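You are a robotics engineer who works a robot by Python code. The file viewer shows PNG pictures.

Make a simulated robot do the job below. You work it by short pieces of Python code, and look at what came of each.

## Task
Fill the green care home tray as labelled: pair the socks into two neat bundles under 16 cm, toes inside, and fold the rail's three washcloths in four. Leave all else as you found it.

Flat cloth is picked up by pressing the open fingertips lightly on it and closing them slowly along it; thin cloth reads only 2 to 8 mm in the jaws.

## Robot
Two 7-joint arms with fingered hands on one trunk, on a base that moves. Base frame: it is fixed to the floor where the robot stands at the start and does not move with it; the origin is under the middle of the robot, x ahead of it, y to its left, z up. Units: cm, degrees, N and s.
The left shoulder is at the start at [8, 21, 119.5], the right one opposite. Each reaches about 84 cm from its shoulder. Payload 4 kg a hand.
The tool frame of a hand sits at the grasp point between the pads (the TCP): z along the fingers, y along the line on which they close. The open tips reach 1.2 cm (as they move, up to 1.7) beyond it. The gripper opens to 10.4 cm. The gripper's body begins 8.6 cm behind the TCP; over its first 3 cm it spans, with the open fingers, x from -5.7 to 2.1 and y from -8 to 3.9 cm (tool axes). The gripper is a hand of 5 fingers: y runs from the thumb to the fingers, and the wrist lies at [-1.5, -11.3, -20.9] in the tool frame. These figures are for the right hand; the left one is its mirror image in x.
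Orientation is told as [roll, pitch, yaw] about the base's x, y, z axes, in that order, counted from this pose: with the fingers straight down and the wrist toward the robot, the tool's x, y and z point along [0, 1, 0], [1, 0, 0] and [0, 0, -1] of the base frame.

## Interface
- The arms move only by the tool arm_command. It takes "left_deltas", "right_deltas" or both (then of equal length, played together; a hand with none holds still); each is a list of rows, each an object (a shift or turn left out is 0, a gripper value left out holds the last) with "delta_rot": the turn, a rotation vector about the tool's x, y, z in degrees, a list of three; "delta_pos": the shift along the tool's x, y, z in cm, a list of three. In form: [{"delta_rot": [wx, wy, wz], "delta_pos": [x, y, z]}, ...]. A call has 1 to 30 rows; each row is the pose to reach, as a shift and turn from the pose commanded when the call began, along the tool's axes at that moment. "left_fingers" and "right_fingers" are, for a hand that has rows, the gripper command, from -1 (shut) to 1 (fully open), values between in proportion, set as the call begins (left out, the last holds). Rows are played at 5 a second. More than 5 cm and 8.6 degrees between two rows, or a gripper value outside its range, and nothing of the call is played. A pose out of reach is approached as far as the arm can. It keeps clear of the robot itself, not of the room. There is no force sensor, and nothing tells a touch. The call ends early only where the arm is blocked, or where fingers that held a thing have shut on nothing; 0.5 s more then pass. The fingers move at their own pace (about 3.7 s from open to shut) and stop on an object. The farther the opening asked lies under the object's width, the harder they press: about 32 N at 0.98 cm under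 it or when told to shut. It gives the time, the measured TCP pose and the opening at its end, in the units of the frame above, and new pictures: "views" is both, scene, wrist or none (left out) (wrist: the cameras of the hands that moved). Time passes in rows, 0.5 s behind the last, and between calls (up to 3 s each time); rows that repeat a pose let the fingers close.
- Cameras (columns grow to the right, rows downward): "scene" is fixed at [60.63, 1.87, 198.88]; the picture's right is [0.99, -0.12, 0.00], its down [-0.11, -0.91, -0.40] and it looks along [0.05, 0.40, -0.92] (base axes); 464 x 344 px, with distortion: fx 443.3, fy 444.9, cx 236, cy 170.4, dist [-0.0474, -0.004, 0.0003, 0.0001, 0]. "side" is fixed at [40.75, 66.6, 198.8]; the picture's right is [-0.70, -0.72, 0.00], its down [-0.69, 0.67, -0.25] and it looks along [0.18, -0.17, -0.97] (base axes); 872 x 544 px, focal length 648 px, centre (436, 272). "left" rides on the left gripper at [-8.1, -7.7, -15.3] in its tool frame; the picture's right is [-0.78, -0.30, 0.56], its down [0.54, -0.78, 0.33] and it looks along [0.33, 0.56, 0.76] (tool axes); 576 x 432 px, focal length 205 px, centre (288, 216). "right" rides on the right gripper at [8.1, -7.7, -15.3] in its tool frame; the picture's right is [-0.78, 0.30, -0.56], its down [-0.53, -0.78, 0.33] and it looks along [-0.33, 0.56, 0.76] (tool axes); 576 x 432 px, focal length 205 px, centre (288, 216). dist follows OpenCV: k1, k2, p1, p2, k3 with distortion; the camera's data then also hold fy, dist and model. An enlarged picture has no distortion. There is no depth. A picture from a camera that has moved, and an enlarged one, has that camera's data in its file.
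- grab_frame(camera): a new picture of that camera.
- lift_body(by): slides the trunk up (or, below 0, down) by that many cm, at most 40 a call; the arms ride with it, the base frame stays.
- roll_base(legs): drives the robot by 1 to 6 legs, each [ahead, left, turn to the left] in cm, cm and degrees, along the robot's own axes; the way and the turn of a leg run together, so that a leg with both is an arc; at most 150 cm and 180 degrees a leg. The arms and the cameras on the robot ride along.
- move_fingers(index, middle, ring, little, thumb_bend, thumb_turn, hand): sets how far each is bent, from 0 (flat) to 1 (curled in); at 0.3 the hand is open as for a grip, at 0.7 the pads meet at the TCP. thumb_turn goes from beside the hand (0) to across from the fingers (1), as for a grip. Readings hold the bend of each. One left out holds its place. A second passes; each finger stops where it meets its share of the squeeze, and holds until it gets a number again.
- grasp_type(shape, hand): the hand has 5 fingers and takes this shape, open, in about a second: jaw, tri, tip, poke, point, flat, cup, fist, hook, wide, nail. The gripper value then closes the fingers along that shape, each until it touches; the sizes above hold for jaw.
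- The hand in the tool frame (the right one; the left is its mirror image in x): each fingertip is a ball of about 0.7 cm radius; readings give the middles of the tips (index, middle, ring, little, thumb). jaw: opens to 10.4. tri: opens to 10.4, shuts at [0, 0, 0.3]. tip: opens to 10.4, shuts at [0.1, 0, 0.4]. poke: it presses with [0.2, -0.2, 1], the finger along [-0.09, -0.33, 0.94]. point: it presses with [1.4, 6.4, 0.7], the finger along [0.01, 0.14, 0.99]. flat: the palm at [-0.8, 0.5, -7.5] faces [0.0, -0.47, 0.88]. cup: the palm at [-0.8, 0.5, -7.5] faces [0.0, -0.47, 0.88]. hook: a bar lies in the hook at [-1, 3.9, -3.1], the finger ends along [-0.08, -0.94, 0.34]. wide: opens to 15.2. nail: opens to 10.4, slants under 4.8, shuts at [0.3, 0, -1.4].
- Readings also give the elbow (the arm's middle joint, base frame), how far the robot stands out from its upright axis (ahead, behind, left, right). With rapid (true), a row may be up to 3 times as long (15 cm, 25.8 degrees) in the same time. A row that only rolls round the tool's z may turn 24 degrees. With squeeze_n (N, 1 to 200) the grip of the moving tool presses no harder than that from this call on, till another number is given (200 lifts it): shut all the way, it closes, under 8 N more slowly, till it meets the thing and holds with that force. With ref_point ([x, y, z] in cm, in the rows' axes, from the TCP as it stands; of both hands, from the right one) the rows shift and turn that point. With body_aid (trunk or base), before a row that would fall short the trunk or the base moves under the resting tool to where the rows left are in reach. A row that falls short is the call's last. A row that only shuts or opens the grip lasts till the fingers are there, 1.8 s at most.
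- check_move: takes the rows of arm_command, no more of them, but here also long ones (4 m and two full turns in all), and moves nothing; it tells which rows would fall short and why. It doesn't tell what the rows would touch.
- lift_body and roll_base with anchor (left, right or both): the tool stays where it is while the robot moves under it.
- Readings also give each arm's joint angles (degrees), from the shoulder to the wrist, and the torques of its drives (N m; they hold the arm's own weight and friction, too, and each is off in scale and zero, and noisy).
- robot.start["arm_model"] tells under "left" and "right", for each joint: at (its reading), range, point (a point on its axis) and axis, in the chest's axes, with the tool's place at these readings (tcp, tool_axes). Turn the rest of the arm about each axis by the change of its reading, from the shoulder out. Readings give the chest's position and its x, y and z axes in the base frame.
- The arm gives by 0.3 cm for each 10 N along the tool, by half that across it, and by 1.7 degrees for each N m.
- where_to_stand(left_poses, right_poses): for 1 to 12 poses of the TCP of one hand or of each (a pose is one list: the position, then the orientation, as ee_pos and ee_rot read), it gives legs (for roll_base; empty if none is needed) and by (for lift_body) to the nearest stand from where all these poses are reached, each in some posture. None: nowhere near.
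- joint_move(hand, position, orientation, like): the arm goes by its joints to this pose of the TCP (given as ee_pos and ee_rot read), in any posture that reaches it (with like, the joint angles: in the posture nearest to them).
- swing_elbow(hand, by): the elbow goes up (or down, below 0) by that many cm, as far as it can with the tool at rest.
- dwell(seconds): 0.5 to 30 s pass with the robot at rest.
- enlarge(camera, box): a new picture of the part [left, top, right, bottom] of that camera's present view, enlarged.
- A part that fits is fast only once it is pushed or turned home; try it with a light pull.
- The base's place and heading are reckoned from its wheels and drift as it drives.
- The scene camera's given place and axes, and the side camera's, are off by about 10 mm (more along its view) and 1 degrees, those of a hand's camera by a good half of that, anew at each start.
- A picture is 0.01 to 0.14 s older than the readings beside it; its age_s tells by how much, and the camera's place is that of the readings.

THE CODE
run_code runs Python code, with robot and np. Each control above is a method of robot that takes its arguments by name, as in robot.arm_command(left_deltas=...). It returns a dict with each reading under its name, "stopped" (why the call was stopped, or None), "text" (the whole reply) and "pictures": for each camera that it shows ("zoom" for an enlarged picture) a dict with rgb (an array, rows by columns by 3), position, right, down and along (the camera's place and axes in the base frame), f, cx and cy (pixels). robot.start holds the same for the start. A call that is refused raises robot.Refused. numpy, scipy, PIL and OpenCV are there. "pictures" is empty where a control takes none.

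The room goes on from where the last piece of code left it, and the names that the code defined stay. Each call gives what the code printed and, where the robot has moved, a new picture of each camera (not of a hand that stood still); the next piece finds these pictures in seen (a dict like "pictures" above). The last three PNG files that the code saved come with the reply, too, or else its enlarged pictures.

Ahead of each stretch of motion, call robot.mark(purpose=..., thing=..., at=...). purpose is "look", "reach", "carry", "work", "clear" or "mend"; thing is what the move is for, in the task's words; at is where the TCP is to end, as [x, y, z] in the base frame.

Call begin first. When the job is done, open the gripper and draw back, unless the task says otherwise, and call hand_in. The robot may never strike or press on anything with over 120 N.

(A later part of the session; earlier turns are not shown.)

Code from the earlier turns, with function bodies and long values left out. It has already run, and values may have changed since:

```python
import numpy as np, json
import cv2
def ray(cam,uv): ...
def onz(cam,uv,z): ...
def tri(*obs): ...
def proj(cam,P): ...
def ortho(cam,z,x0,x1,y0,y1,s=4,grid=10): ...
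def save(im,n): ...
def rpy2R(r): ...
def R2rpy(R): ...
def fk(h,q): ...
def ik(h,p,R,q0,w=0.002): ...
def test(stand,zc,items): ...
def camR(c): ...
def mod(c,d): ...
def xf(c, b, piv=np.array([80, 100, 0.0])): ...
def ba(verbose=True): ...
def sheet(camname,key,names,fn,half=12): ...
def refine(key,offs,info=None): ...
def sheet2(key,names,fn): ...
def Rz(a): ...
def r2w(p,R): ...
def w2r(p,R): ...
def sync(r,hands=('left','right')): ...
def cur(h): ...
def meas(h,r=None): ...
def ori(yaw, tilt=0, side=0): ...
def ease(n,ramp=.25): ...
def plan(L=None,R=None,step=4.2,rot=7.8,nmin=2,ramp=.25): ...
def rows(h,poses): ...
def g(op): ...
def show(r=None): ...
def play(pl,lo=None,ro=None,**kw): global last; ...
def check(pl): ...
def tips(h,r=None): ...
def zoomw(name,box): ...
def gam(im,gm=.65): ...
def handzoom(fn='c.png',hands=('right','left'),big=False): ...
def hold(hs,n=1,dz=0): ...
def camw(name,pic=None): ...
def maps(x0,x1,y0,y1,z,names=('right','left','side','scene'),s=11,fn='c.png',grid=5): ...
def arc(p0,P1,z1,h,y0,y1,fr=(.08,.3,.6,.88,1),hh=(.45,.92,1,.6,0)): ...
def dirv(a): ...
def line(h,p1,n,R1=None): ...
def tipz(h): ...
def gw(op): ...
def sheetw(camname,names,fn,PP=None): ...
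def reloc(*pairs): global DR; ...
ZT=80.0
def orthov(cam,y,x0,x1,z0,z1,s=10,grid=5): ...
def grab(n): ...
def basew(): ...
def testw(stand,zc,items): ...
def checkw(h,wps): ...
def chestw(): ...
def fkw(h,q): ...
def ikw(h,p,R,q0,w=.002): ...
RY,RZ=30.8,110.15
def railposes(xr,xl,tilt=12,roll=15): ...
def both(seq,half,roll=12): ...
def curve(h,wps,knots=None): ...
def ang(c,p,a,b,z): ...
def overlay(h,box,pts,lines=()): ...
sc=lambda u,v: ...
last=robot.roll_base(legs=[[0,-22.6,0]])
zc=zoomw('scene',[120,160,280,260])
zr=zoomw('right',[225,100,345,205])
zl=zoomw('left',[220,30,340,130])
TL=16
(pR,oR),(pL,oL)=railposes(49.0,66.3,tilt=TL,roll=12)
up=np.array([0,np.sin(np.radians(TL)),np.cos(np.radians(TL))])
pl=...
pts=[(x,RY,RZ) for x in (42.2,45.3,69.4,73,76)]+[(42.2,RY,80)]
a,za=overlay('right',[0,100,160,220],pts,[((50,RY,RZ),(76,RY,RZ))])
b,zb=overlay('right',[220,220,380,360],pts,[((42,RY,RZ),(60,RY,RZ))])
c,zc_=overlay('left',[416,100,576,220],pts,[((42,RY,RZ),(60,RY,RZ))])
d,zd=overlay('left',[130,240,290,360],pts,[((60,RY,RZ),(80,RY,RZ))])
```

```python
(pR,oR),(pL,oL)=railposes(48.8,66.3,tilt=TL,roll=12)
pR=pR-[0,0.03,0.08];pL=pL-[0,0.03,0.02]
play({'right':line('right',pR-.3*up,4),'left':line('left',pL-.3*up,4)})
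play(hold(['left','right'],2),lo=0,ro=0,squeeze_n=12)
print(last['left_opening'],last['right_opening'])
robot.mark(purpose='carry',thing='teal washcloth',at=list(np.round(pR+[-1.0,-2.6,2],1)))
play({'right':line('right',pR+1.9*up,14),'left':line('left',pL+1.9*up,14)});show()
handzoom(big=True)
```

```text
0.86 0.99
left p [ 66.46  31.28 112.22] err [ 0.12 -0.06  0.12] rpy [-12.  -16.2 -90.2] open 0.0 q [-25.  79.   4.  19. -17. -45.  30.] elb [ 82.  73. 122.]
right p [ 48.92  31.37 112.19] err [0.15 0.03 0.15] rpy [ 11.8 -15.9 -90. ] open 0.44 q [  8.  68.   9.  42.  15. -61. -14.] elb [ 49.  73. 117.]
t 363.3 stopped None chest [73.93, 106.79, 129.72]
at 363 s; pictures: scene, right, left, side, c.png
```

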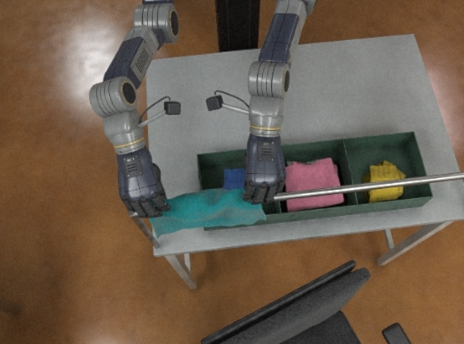

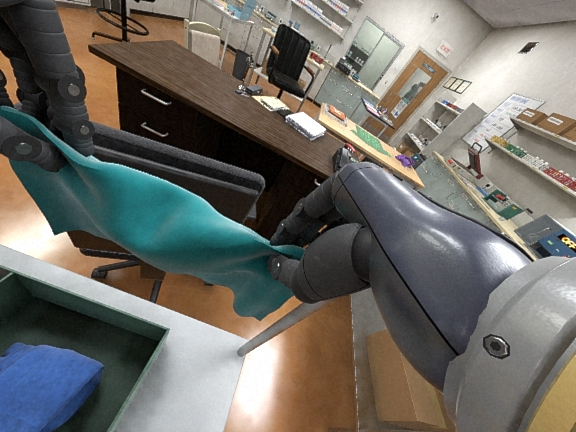

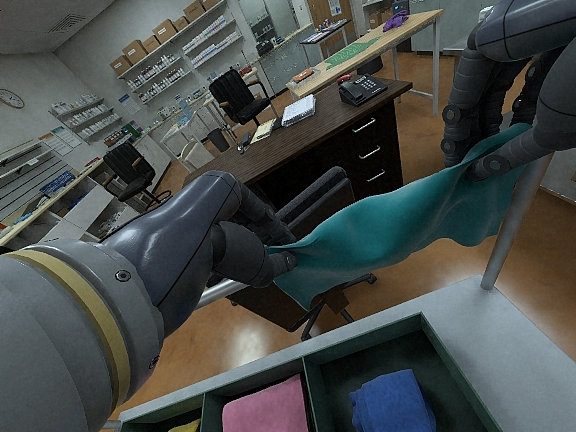

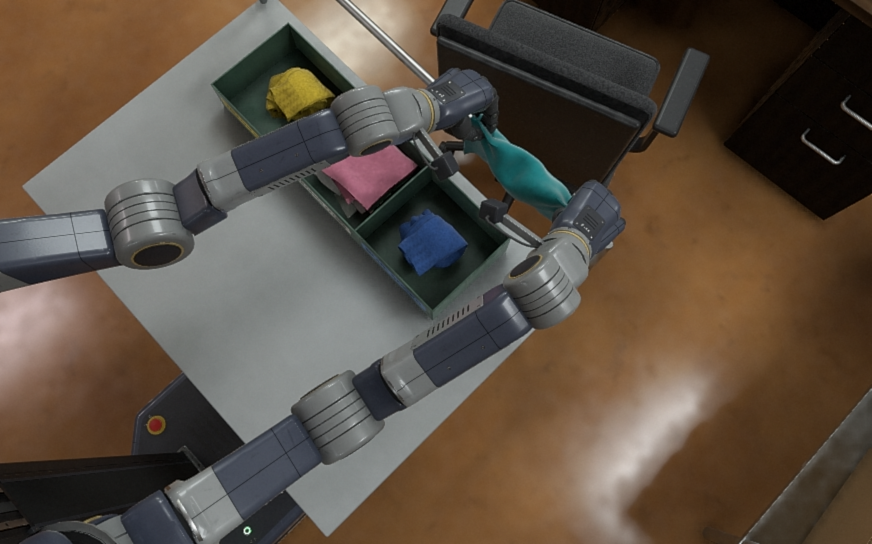

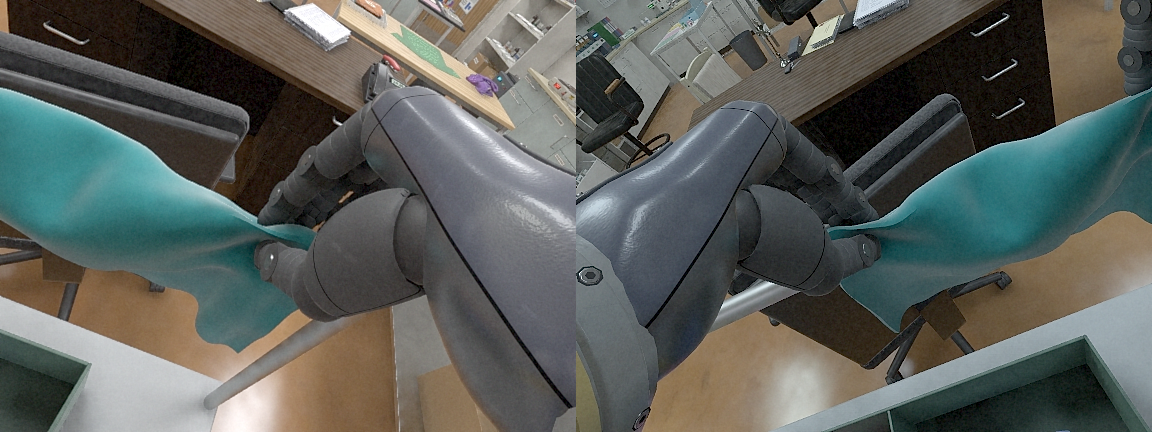

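```python
pl=plan(**both([(57.55,33.0,118,16),(58.8,38,123,16),(66.5,49,117.5,16),(74.8,56.5,105,16),(76.8,57.5,ZT+17,16)],9.1),step=3.2)
check(pl)
robot.mark(purpose='carry',thing='teal washcloth',at=[85,54.8,ZT+17])
play(pl);show()
cs=zoomw('scene',[190,40,380,180]);save(cv2.resize(gam(cs['rgb']),None,fx=1.6,fy=1.6),'a.png')
```

```text
24 rows: every row is in reach
left fingertips at the last pose, as now bent (base frame): [[83.4, 54.5, 96.9], [85.2, 54.2, 96.3], [87.1, 54.1, 96.7], [88.7, 54.7, 97.4], [84.2, 56.0, 96.4]]
right fingertips at the last pose, as now bent (base frame): [[66.7, 54.6, 96.9], [65.2, 54.5, 96.6], [63.5, 54.3, 96.7], [61.7, 54.9, 97.5], [66.2, 56.3, 96.5]]
left p [86.   57.49 96.97] err [ 0.1  -0.01 -0.03] rpy [-12.1 -16.  -90.1] open 0.0 q [-22.   6.  15. 107.   3. -59.   9.] elb [ 94.  98. 100.]
right p [67.75 57.51 97.02] err [0.05 0.01 0.02] rpy [ 11.7 -15.9 -90. ] open 0.35 q [-14.   8.  -2. 106.  -4. -59.  19.] elb [ 53.  98. 100.]
t 370.9 stopped None chest [74.03, 107.04, 129.78]
at 371 s; pictures: scene, right, left, side, a.png
```

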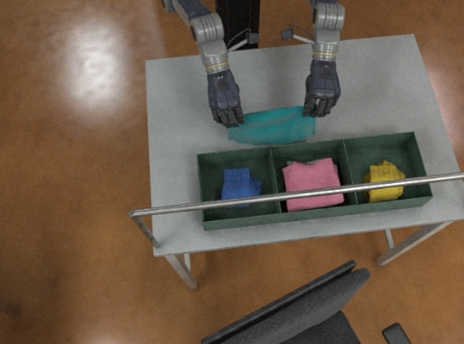

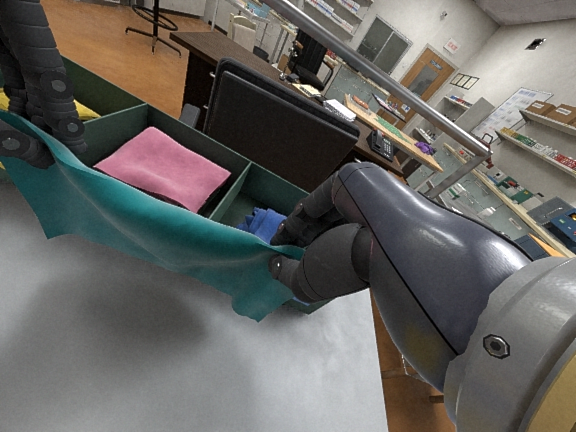

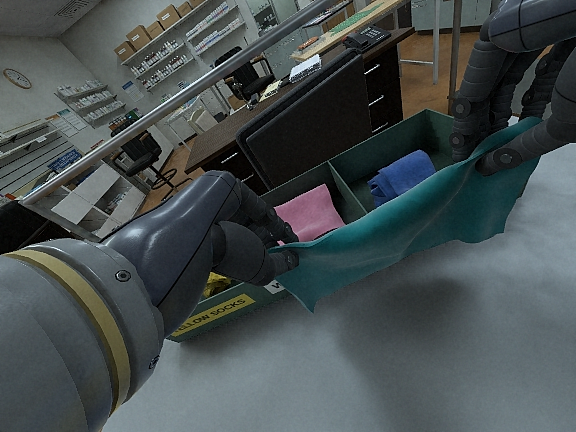

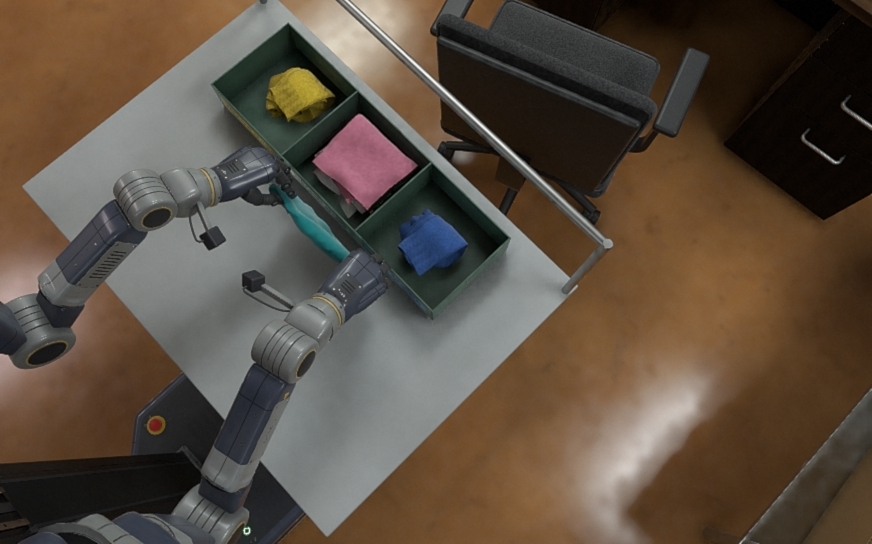

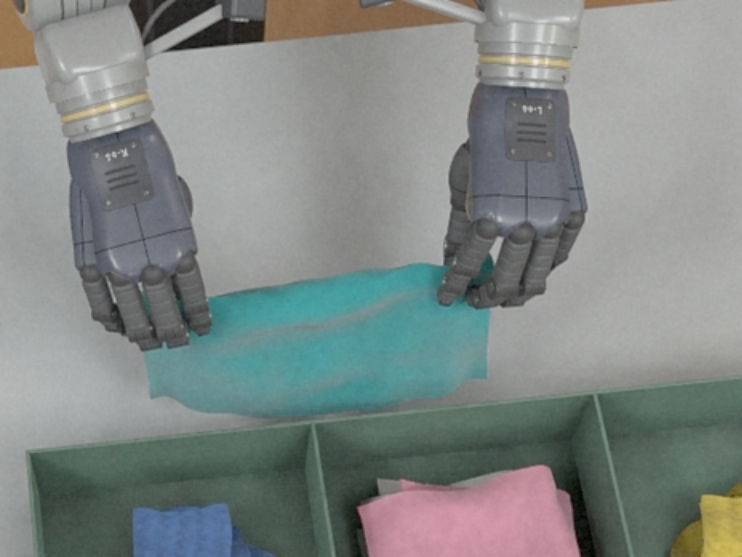

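```python
x=76.8
pl=plan(**both([(x,58.2,ZT+15.0,16),(x,60.7,ZT+12.3,17),(x,66,ZT+7.5,21),(x,71.5,ZT+3.8,24),(x,74,ZT+3.0,25)],9.2),step=2.2)
check(pl)
robot.mark(purpose='work',thing='teal washcloth',at=[85,71.3,ZT+3])
play(pl);show()
maps(60,94,58,82,ZT+.6,names=('side','scene'),s=16)
```

```text
14 rows: every row is in reach
left fingertips at the last pose, as now bent (base frame): [[83.8, 71.0, 82.9], [85.7, 70.8, 82.4], [87.4, 70.5, 82.8], [89.0, 71.3, 83.3], [84.5, 72.4, 82.2]]
right fingertips at the last pose, as now bent (base frame): [[66.8, 71.0, 83.0], [65.3, 71.0, 82.7], [63.6, 70.8, 82.8], [61.9, 71.5, 83.6], [66.3, 72.7, 82.3]]
left p [86.07 74.06 83.06] err [0.07 0.06 0.06] rpy [-12.1 -25.1 -90.1] open 0.0 q [ -6. -35.  -7. 102. -24.  -4.  33.] elb [ 97. 118. 106.]
right p [67.67 74.06 82.95] err [ 0.07  0.06 -0.05] rpy [ 11.7 -25.1 -90.1] open 0.0 q [  8. -36. -20. 100. -47.  -4.  48.] elb [ 55. 118. 106.]
t 375.3 stopped None chest [74.06, 107.25, 129.74]
at 375 s; pictures: scene, right, left, side, c.png
```

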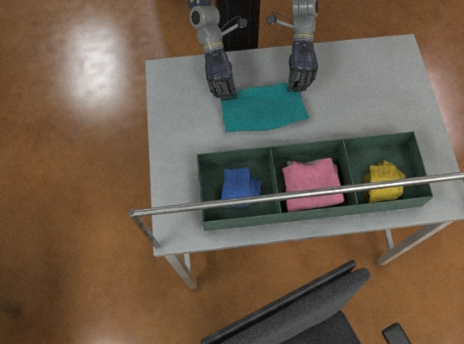

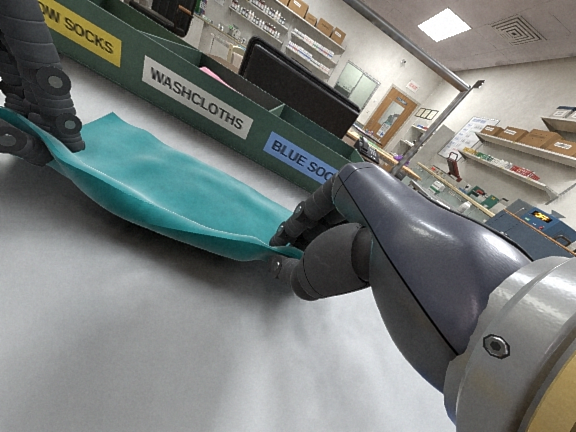

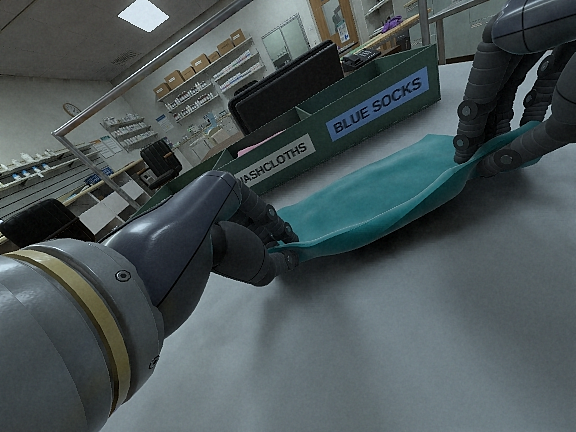

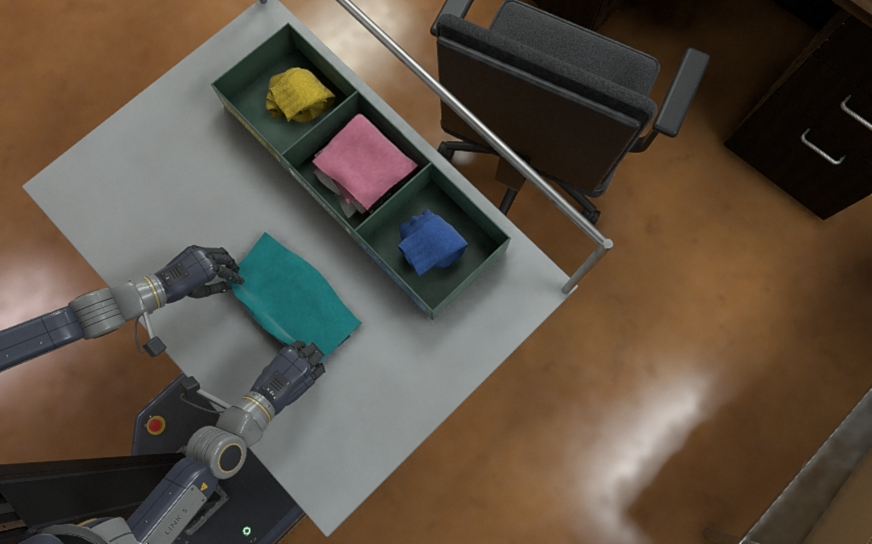

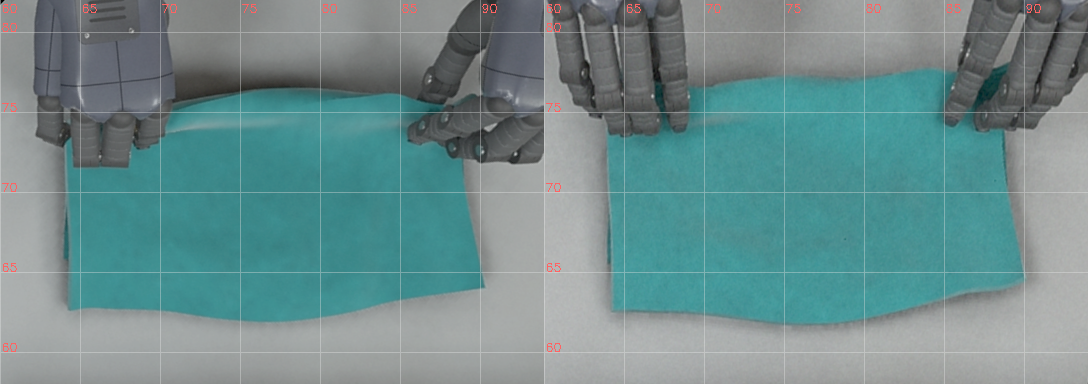

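```python
robot.mark(purpose='clear',thing='teal washcloth',at=[85,72,ZT+8])
pRr,RRr=cur('right');pLl,RLl=cur('left')
play({'right':line('right',pRr+[0,.6,.5],6),'left':line('left',pLl+[0,.6,.5],6)},lo=3.5,ro=3.5)
plR=[(pRr+[-0.5,0.8,5],RRr),((64.8,68,ZT+16),ori(-77,14,6)),((62.8,58,104),ori(-65,5))]
plL=[(pLl+[0.3,0.8,5],RLl),((87.3,72,ZT+10),ori(-132,14,-5)),((87.0,70.5,ZT+6),ori(-176,5))]
pl=plan(L=plL,R=plR,step=3.4)
check(pl)
robot.mark(purpose='reach',thing='teal washcloth',at=[86,67.9,ZT+6])
play(pl,lo=4.1,ro=4.3);show()
maps(60,94,58,82,ZT+.6,s=16);print(tips('left'))
```

```text
17 rows: every row is in reach
left fingertips at the last pose, as now bent (base frame): [[83.2, 68.3, 85.8], [83.1, 66.6, 85.8], [83.3, 64.9, 86.2], [83.3, 63.4, 87.4], [88.1, 67.9, 85.5]]
right fingertips at the last pose, as now bent (base frame): [[62.8, 53.7, 103.8], [61.3, 53.0, 103.9], [59.8, 52.4, 104.3], [58.5, 51.7, 105.5], [60.2, 58.1, 103.5]]
left p [87.08 70.49 86.04] err [ 0.08 -0.01  0.04] rpy [   0.    -5.1 -176.3] open 3.96 q [  -4.    9.   14.   89.   40. -100.  -89.] elb [ 94.  96. 100.]
right p [ 62.95  58.05 104.03] err [0.15 0.05 0.03] rpy [ -0.2  -4.9 -65.3] open 4.2 q [-25.  29.  27. 106.   5. -94. -25.] elb [ 59.  88. 103.]
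t 383.2 stopped None chest [74.06, 107.02, 129.72]
[[84.32 70.99 85.83]
 [84.31 69.25 85.88]
 [84.47 67.51 86.33]
 [84.5  66.07 87.45]
 [89.77 70.68 85.46]]
at 383 s; pictures: scene, right, left, side, c.png
```

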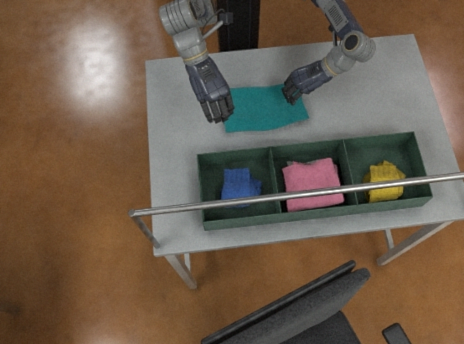

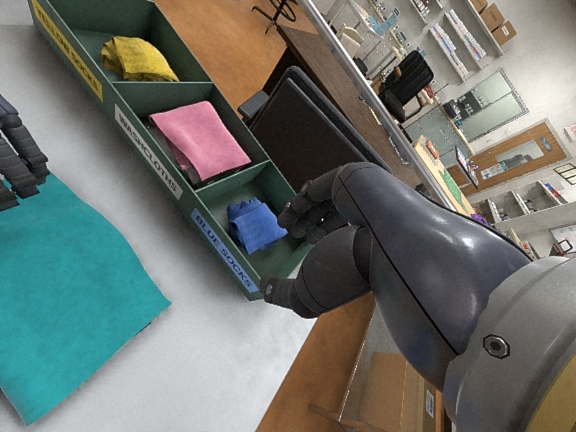

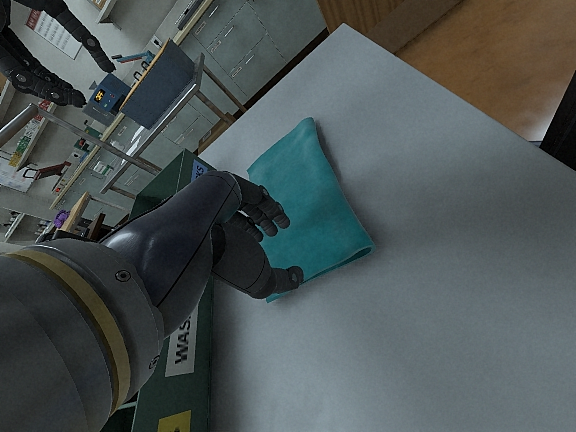

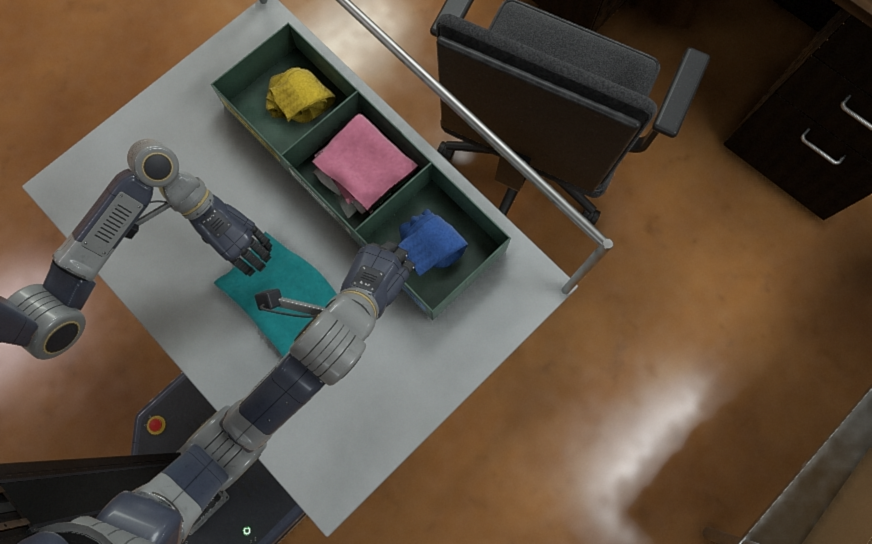

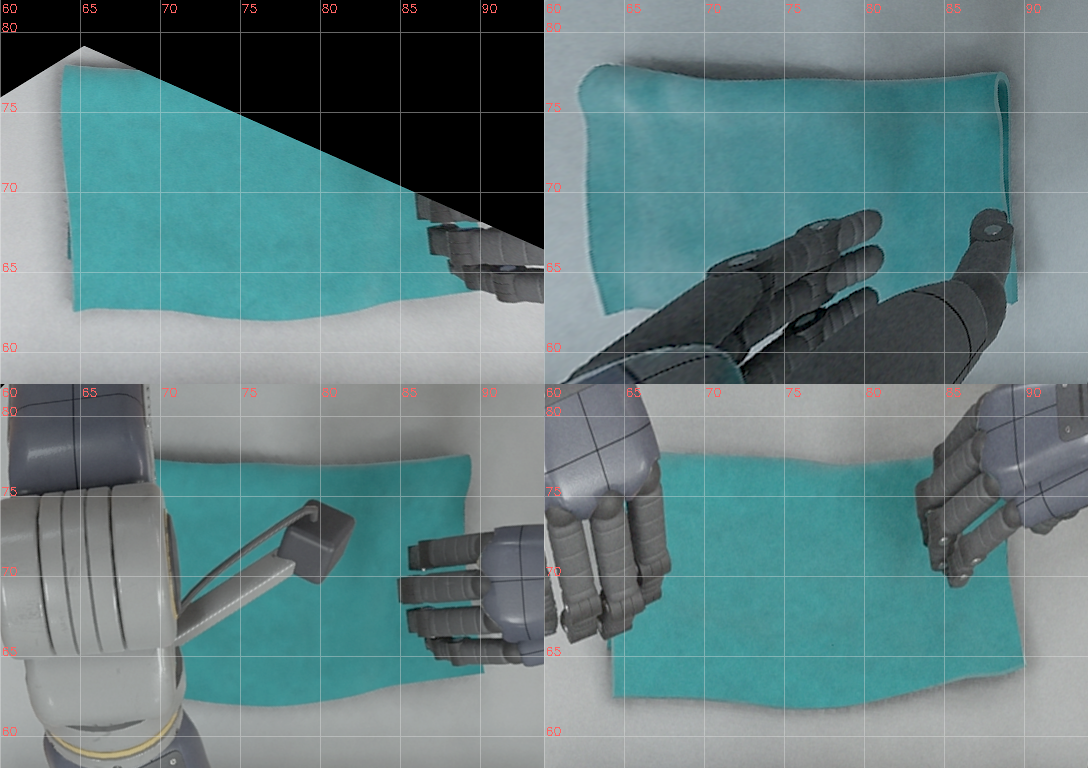

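```python
z1=zoomw('left',[255,220,385,318]);z2=zoomw('scene',[270,75,330,130]);z3=zoomw('right',[0,150,200,432])
save(np.hstack([gam(z1['rgb'],.6),cv2.resize(gam(z2['rgb']),(583,432))]),'a.png');save(gam(z3['rgb']),'b.png')
```

```text
at 383 s; pictures: a.png, b.png
```

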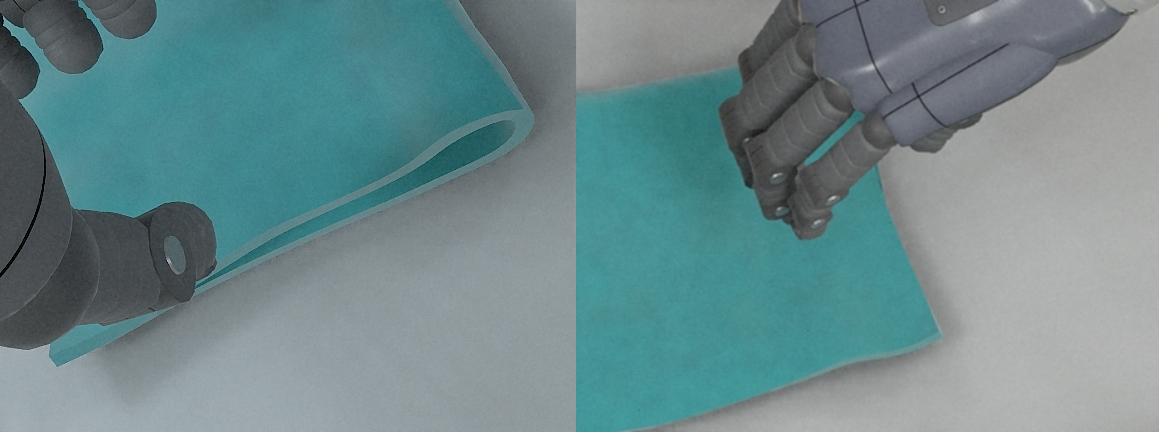

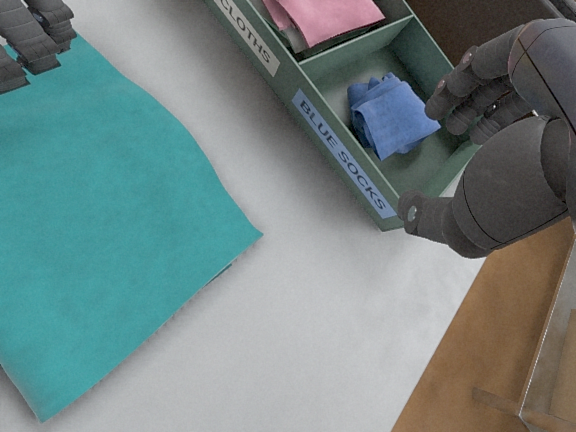

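```python
o=ori(-177,5);g0=np.array([87.1,70.5,ZT+1.1])
robot.mark(purpose='reach',thing='teal washcloth',at=[86,67.9,ZT+1.1])
play(plan(L=[(g0+[0,0,2],o),(g0,o)],step=1.8),lo=4.1)
print(tips('left'))
robot.mark(purpose='work',thing='teal washcloth',at=[83,67.9,ZT+5.5])
play({'left':line('left',g0+[-1.8,-.1,.1],9)},lo=0,squeeze_n=15)
print(last['left_opening'])
play(plan(L=[(g0+[-2.2,-.1,1.5],o),(g0+[-3.2,-.1,4.5],o)],step=1.2));show()
zl=zoomw('left',[186,150,426,330]);zc=zoomw('scene',[220,60,340,140]);save(np.hstack([gam(zl['rgb'],.6),cv2.resize(gam(zc['rgb']),(583,432))]),'a.png')
```

```text
[[84.43 71.   81.24]
 [84.62 69.22 81.28]
 [84.55 67.53 81.74]
 [84.57 66.09 82.87]
 [89.88 70.65 80.87]]
0.29
left p [83.95 70.39 85.68] err [ 0.05 -0.01  0.08] rpy [  -0.1   -5.1 -176.8] open 0.26 q [ -7.   9.  11.  89.  41. -96. -86.] elb [ 94.  96. 100.]
right p [ 62.94  58.05 104.03] err [0.14 0.05 0.03] rpy [ -0.2  -4.9 -65.3] open 4.2 q [-25.  29.  27. 106.   5. -95. -25.] elb [ 59.  88. 103.]
t 388.0 stopped None chest [74.05, 107.01, 129.72]
at 388 s; pictures: scene, left, side, a.png
```

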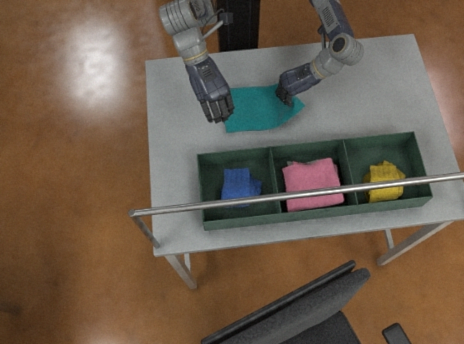

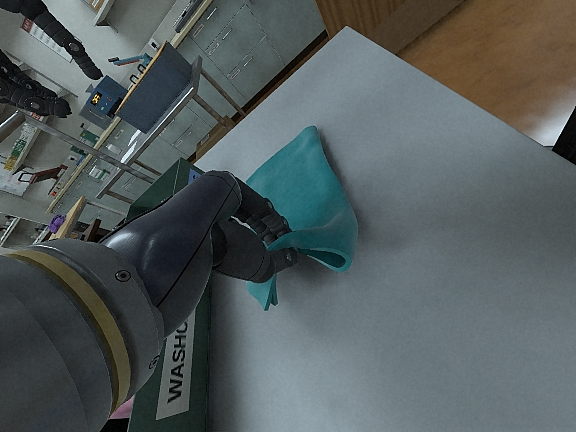

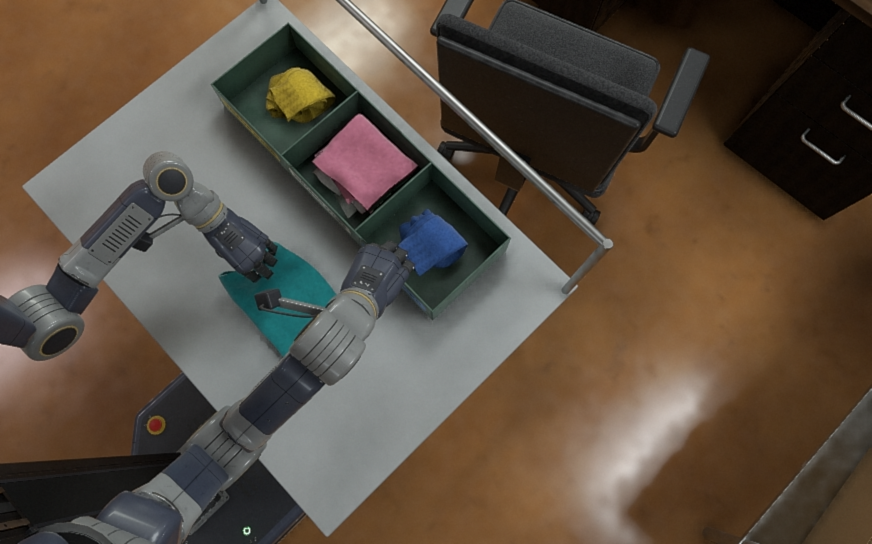

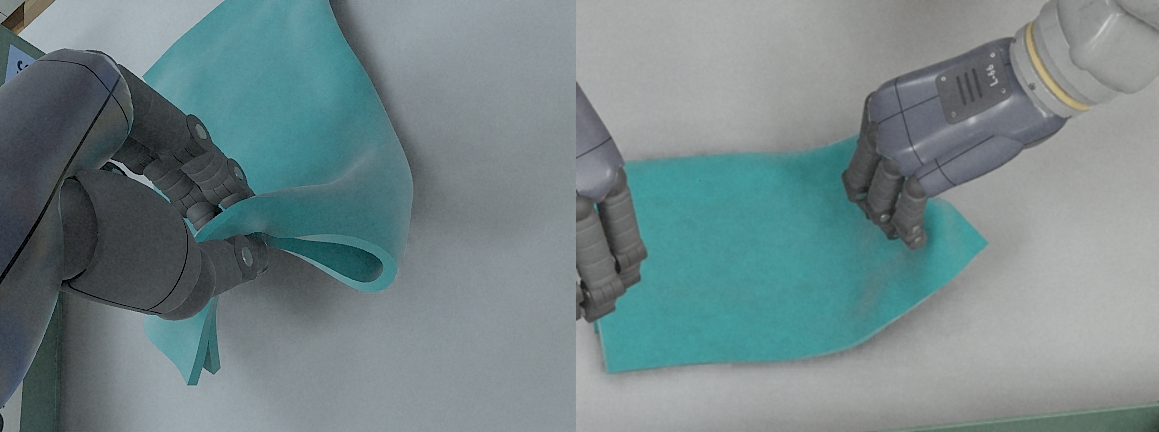

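```python
X=86.0
pl=plan(L=[((81.3,69.3,ZT+12.5),ori(-162,7)),((80.8,66.5,ZT+21),ori(-130,7)),((82.8,62.5,ZT+27),ori(-102,4)),((X,59.3,ZT+28),ori(-90,1))],step=2.8,rot=7)
check(pl)
robot.mark(purpose='carry',thing='teal washcloth',at=[85,56.7,ZT+28])
play(pl);show()
zs=zoomw('side',[230,150,360,280]);zc=zoomw('scene',[255,60,365,160]);zr=zoomw('right',[0,60,196,260])
save(gam(zs['rgb']),'a.png');save(np.hstack([gam(zr['rgb']),cv2.resize(gam(zc['rgb']),(583,432))]),'b.png')
```

```text
16 rows: every row is in reach
left fingertips at the last pose, as now bent (base frame): [[83.8, 55.7, 107.6], [85.5, 55.7, 107.7], [87.2, 56.2, 108.0], [88.6, 56.1, 109.2], [84.5, 57.6, 107.7]]
left p [ 86.14  59.31 108.  ] err [0.14 0.01 0.  ] rpy [ -0.1  -1.  -90.1] open 0.24 q [ -20.   34.    6.  109.  -12. -105.    6.] elb [ 89.  85. 104.]
right p [ 62.93  58.05 104.03] err [0.13 0.05 0.03] rpy [ -0.2  -4.9 -65.3] open 4.2 q [-25.  29.  27. 107.   5. -95. -25.] elb [ 59.  88. 103.]
t 391.4 stopped None chest [74.03, 106.97, 129.7]
at 392 s; pictures: scene, left, side, a.png, b.png
```

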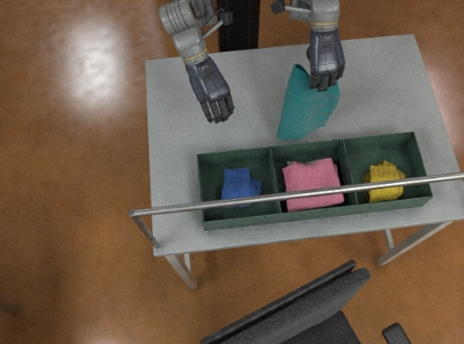

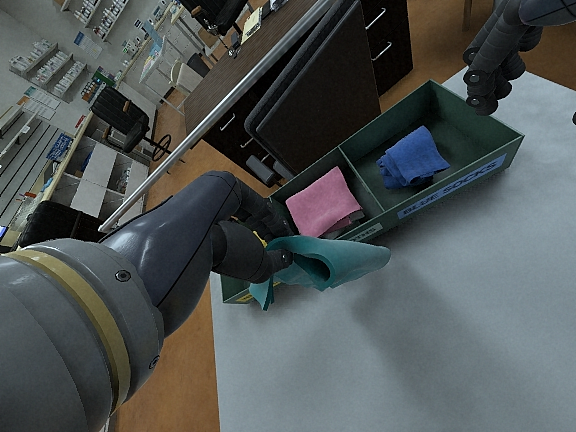

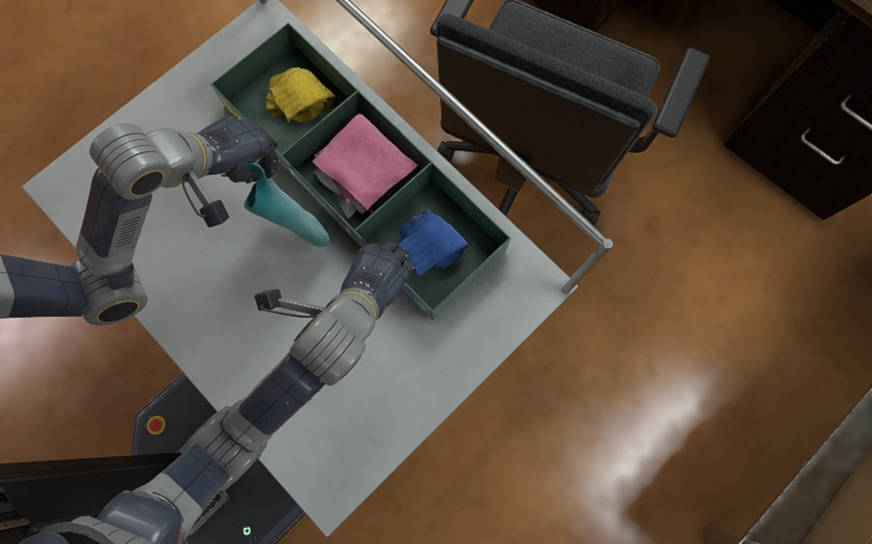

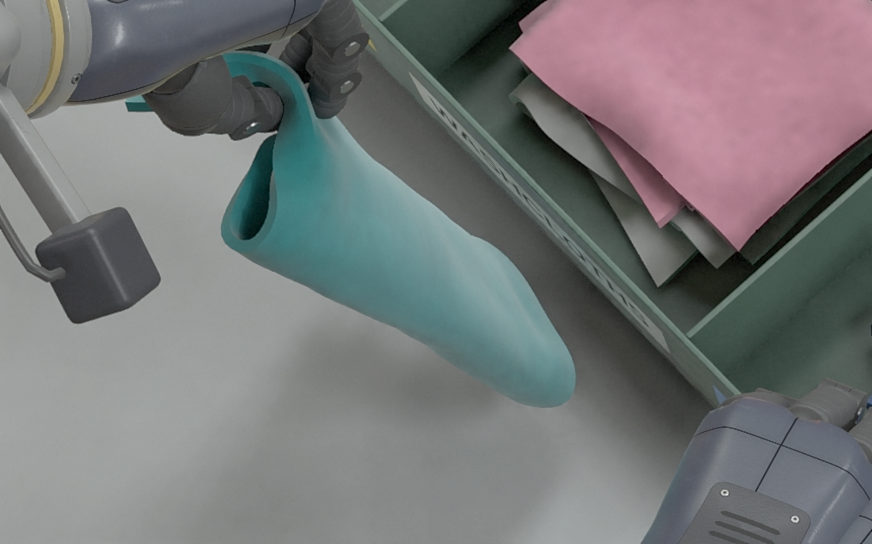

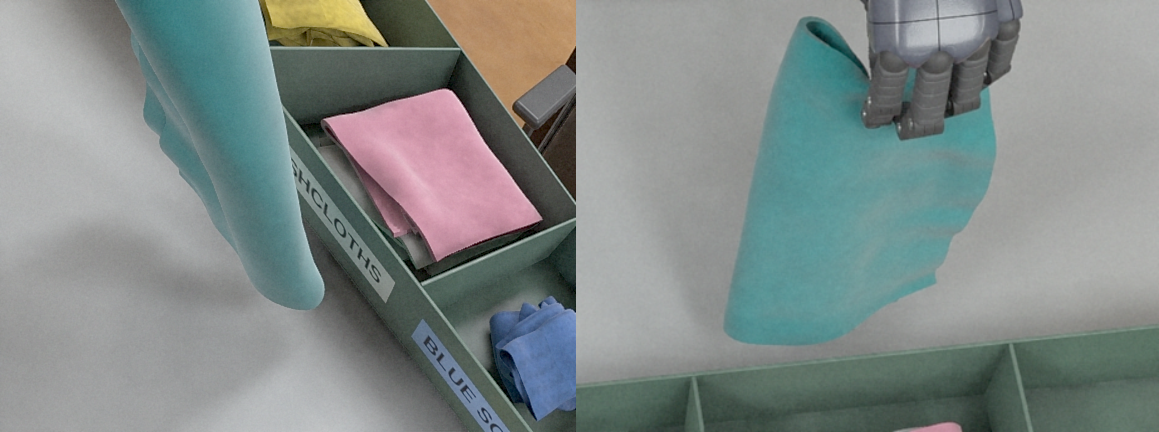

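```python
print('fold',tri((zs,(562,398)),(zr,(308,305)),(zc,sc(728,335))))
for q in [(145,120),(162,145),(133,40)]:
    print('free',q,tri((zr,q),(zc,sc(935,283))))
print('pink front right',tri((zr,(436,262)),(zs,(738,250))))
print('pink front left',tri((zr,(322,120)),(zs,(510,48))))
zc2=zoomw('scene',[270,140,350,215]);zs2=zoomw('side',[290,110,435,230]);zr2=zoomw('right',[140,90,290,200])
save(np.hstack([gam(zr2['rgb']),cv2.resize(gam(zc2['rgb']),(583,432))]),'b.png');save(gam(zs2['rgb']),'a.png')
```

```text
fold (array([79.33, 57.79, 83.6 ]), [0.15, 0.2, 0.05])
free (145, 120) (array([93.34, 59.09, 85.71]), [0.27, 0.27])
free (162, 145) (array([93.06, 59.15, 84.63]), [0.4, 0.4])
free (133, 40) (array([93.08, 57.82, 90.32]), [1.58, 1.58])
pink front right (array([78.92, 47.44, 83.54]), [0.06, 0.06])
pink front left (array([92.83, 48.57, 84.9 ]), [0.08, 0.08])
at 394 s; pictures: b.png, a.png
```

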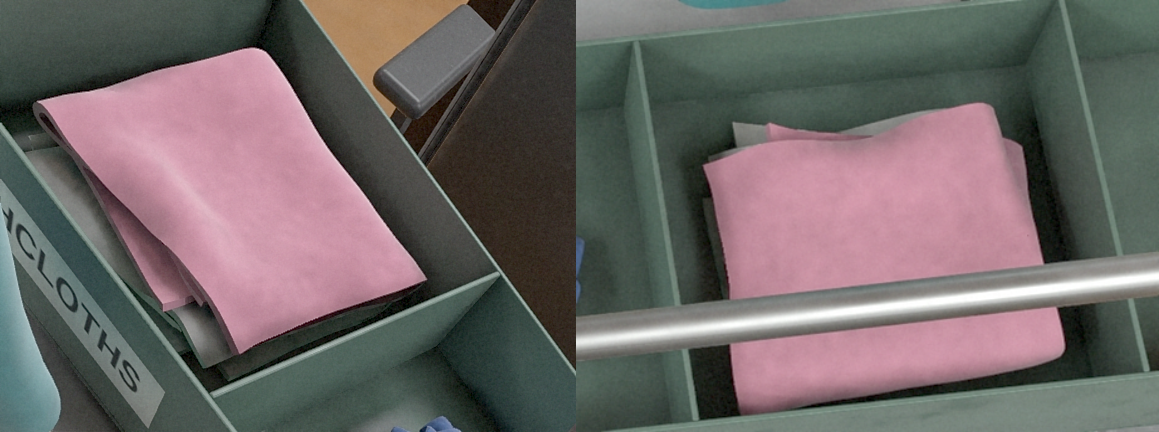

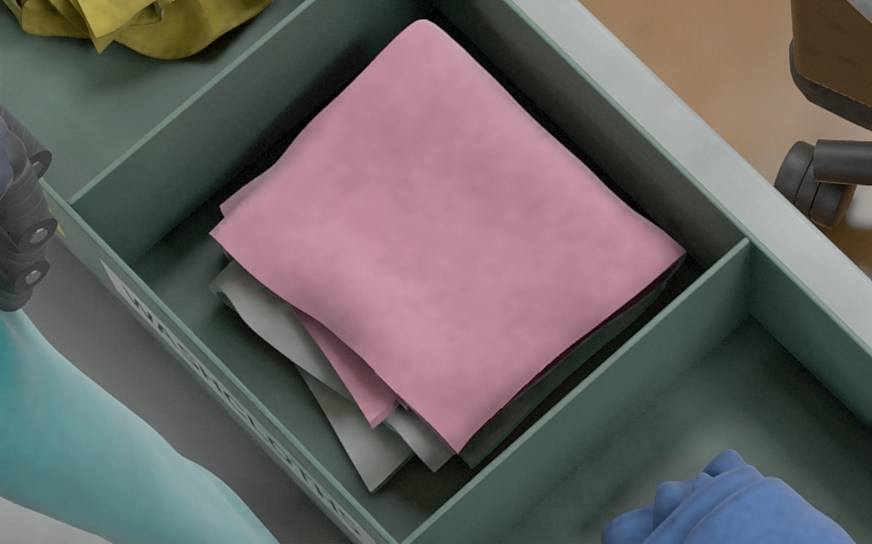

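```python
X=86.0
pl=plan(L=[((X,52.5,ZT+27.3),ori(-90,4)),((X,46,ZT+24.3),ori(-90,12)),((X,40.5,ZT+21),ori(-90,22)),((X,35,ZT+19.0),ori(-90,31))],step=2.0)
check(pl)
robot.mark(purpose='carry',thing='teal washcloth',at=[85,32.4,ZT+19])
play(pl);show()
zs=zoomw('side',[290,110,435,230]);zl=zoomw('left',[226,200,516,432]);zr=zoomw('right',[130,60,300,210]);zc=zoomw('scene',[270,140,350,215])
save(np.hstack([gam(zr['rgb']),gam(zl['rgb'])]),'b.png')
maps(73,99,31,55,ZT+5,names=('side','scene'),s=20)
```

```text
18 rows: every row is in reach
left fingertips at the last pose, as now bent (base frame): [[83.4, 31.5, 99.1], [85.1, 31.3, 99.2], [86.8, 31.9, 99.2], [88.2, 32.5, 100.3], [84.4, 32.9, 98.4]]
left p [86.09 34.96 99.02] err [ 0.09 -0.04  0.02] rpy [ -0.2 -31.1 -90. ] open 0.22 q [-14.  39.   7.  59. -19. -31.  16.] elb [ 90.  82. 105.]
right p [ 62.93  58.05 104.02] err [0.13 0.05 0.02] rpy [ -0.2  -4.9 -65.3] open 4.2 q [-25.  29.  27. 107.   5. -95. -25.] elb [ 59.  88. 103.]
t 397.9 stopped None chest [74.03, 106.92, 129.7]
at 398 s; pictures: scene, left, side, b.png, c.png
```

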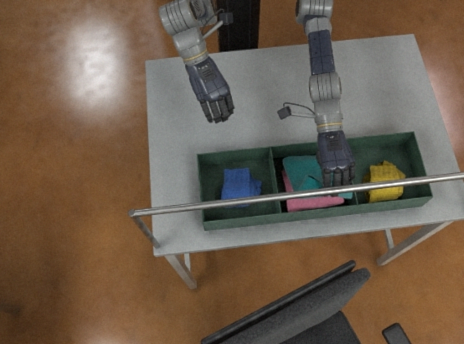

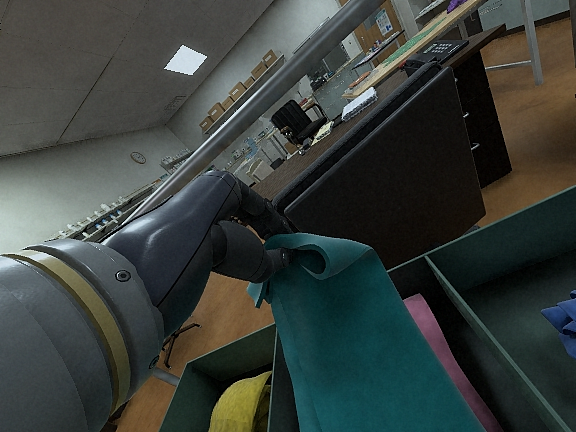

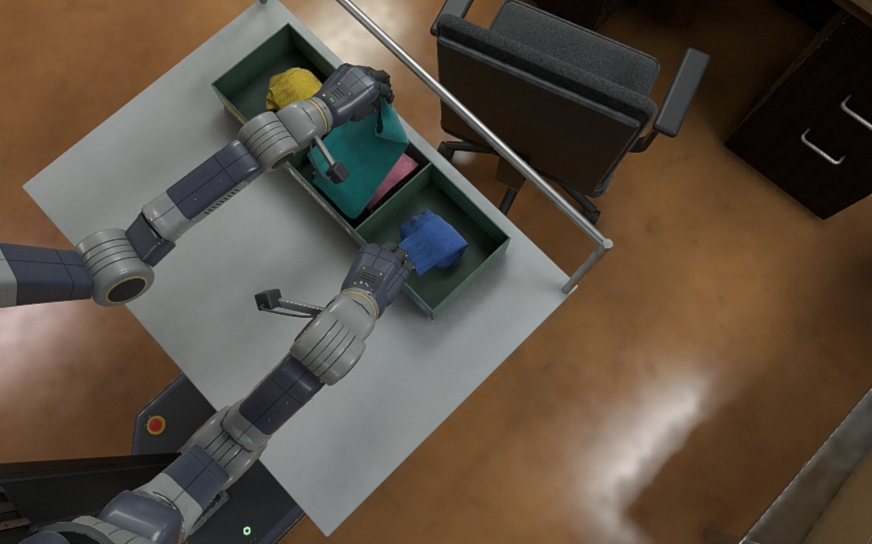

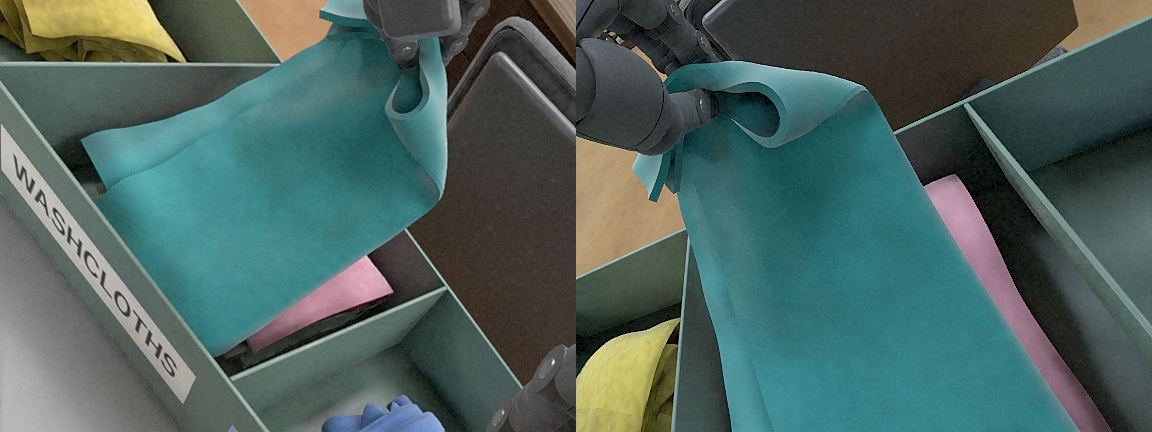

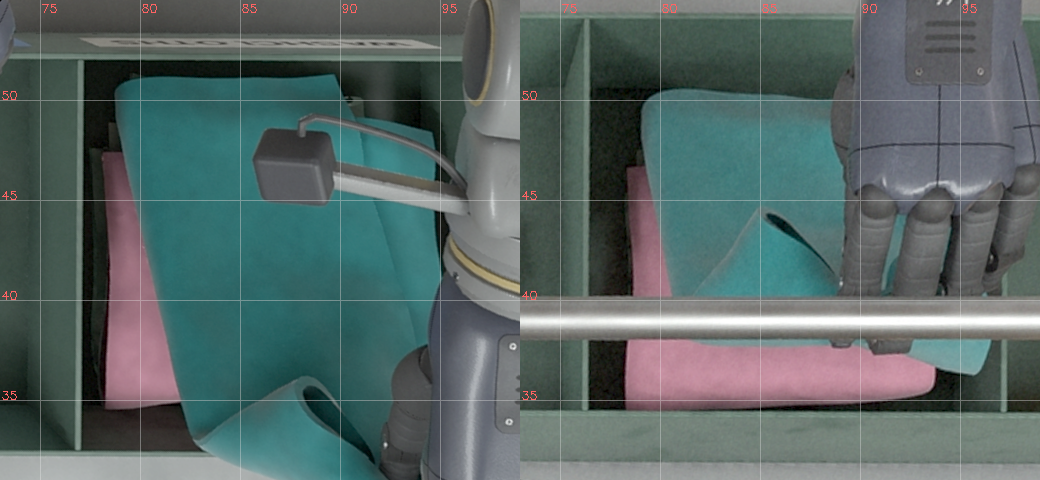

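```python
pl=plan(L=[((X,32.9,ZT+18.7),ori(-90,35))],step=0.8)
play(pl)
maps(73,99,31,55,ZT+5,names=('side','scene'),s=20,fn='a.png')
pl=plan(L=[((X,36.2,ZT+17.3),ori(-90,26)),((X,39,ZT+15.0),ori(-90,17)),((X,41.8,ZT+12.4),ori(-90,9)),((X,44.3,ZT+10.0),ori(-90,2)),((X,45.8,ZT+8.8),ori(-90,-2))],step=1.7)
check(pl)
robot.mark(purpose='work',thing='teal washcloth',at=[85,43.2,ZT+8.8])
play(pl);show()
zl=zoomw('left',[176,170,516,432]);zr=zoomw('right',[130,70,300,210])
save(np.hstack([gam(zr['rgb']),gam(zl['rgb'])]),'b.png')
maps(73,99,31,55,ZT+6,names=('side','scene'),s=20)
```

```text
14 rows: every row is in reach
left fingertips at the last pose, as now bent (base frame): [[83.7, 42.3, 88.3], [85.3, 42.0, 88.3], [87.0, 42.7, 88.8], [88.4, 42.5, 90.0], [84.6, 43.8, 88.6]]
left p [86.06 45.76 88.79] err [ 0.06 -0.04 -0.01] rpy [  0.1   1.9 -90. ] open 0.15 q [-14.  37.   7.  60. -10. -62.   9.] elb [ 90.  83. 105.]
right p [ 62.93  58.04 104.02] err [0.13 0.04 0.02] rpy [ -0.2  -4.9 -65.3] open 4.2 q [-25.  29.  27. 107.   5. -95. -25.] elb [ 59.  88. 103.]
t 403.3 stopped None chest [74.03, 106.93, 129.7]
at 403 s; pictures: scene, left, side, a.png, b.png, c.png
```

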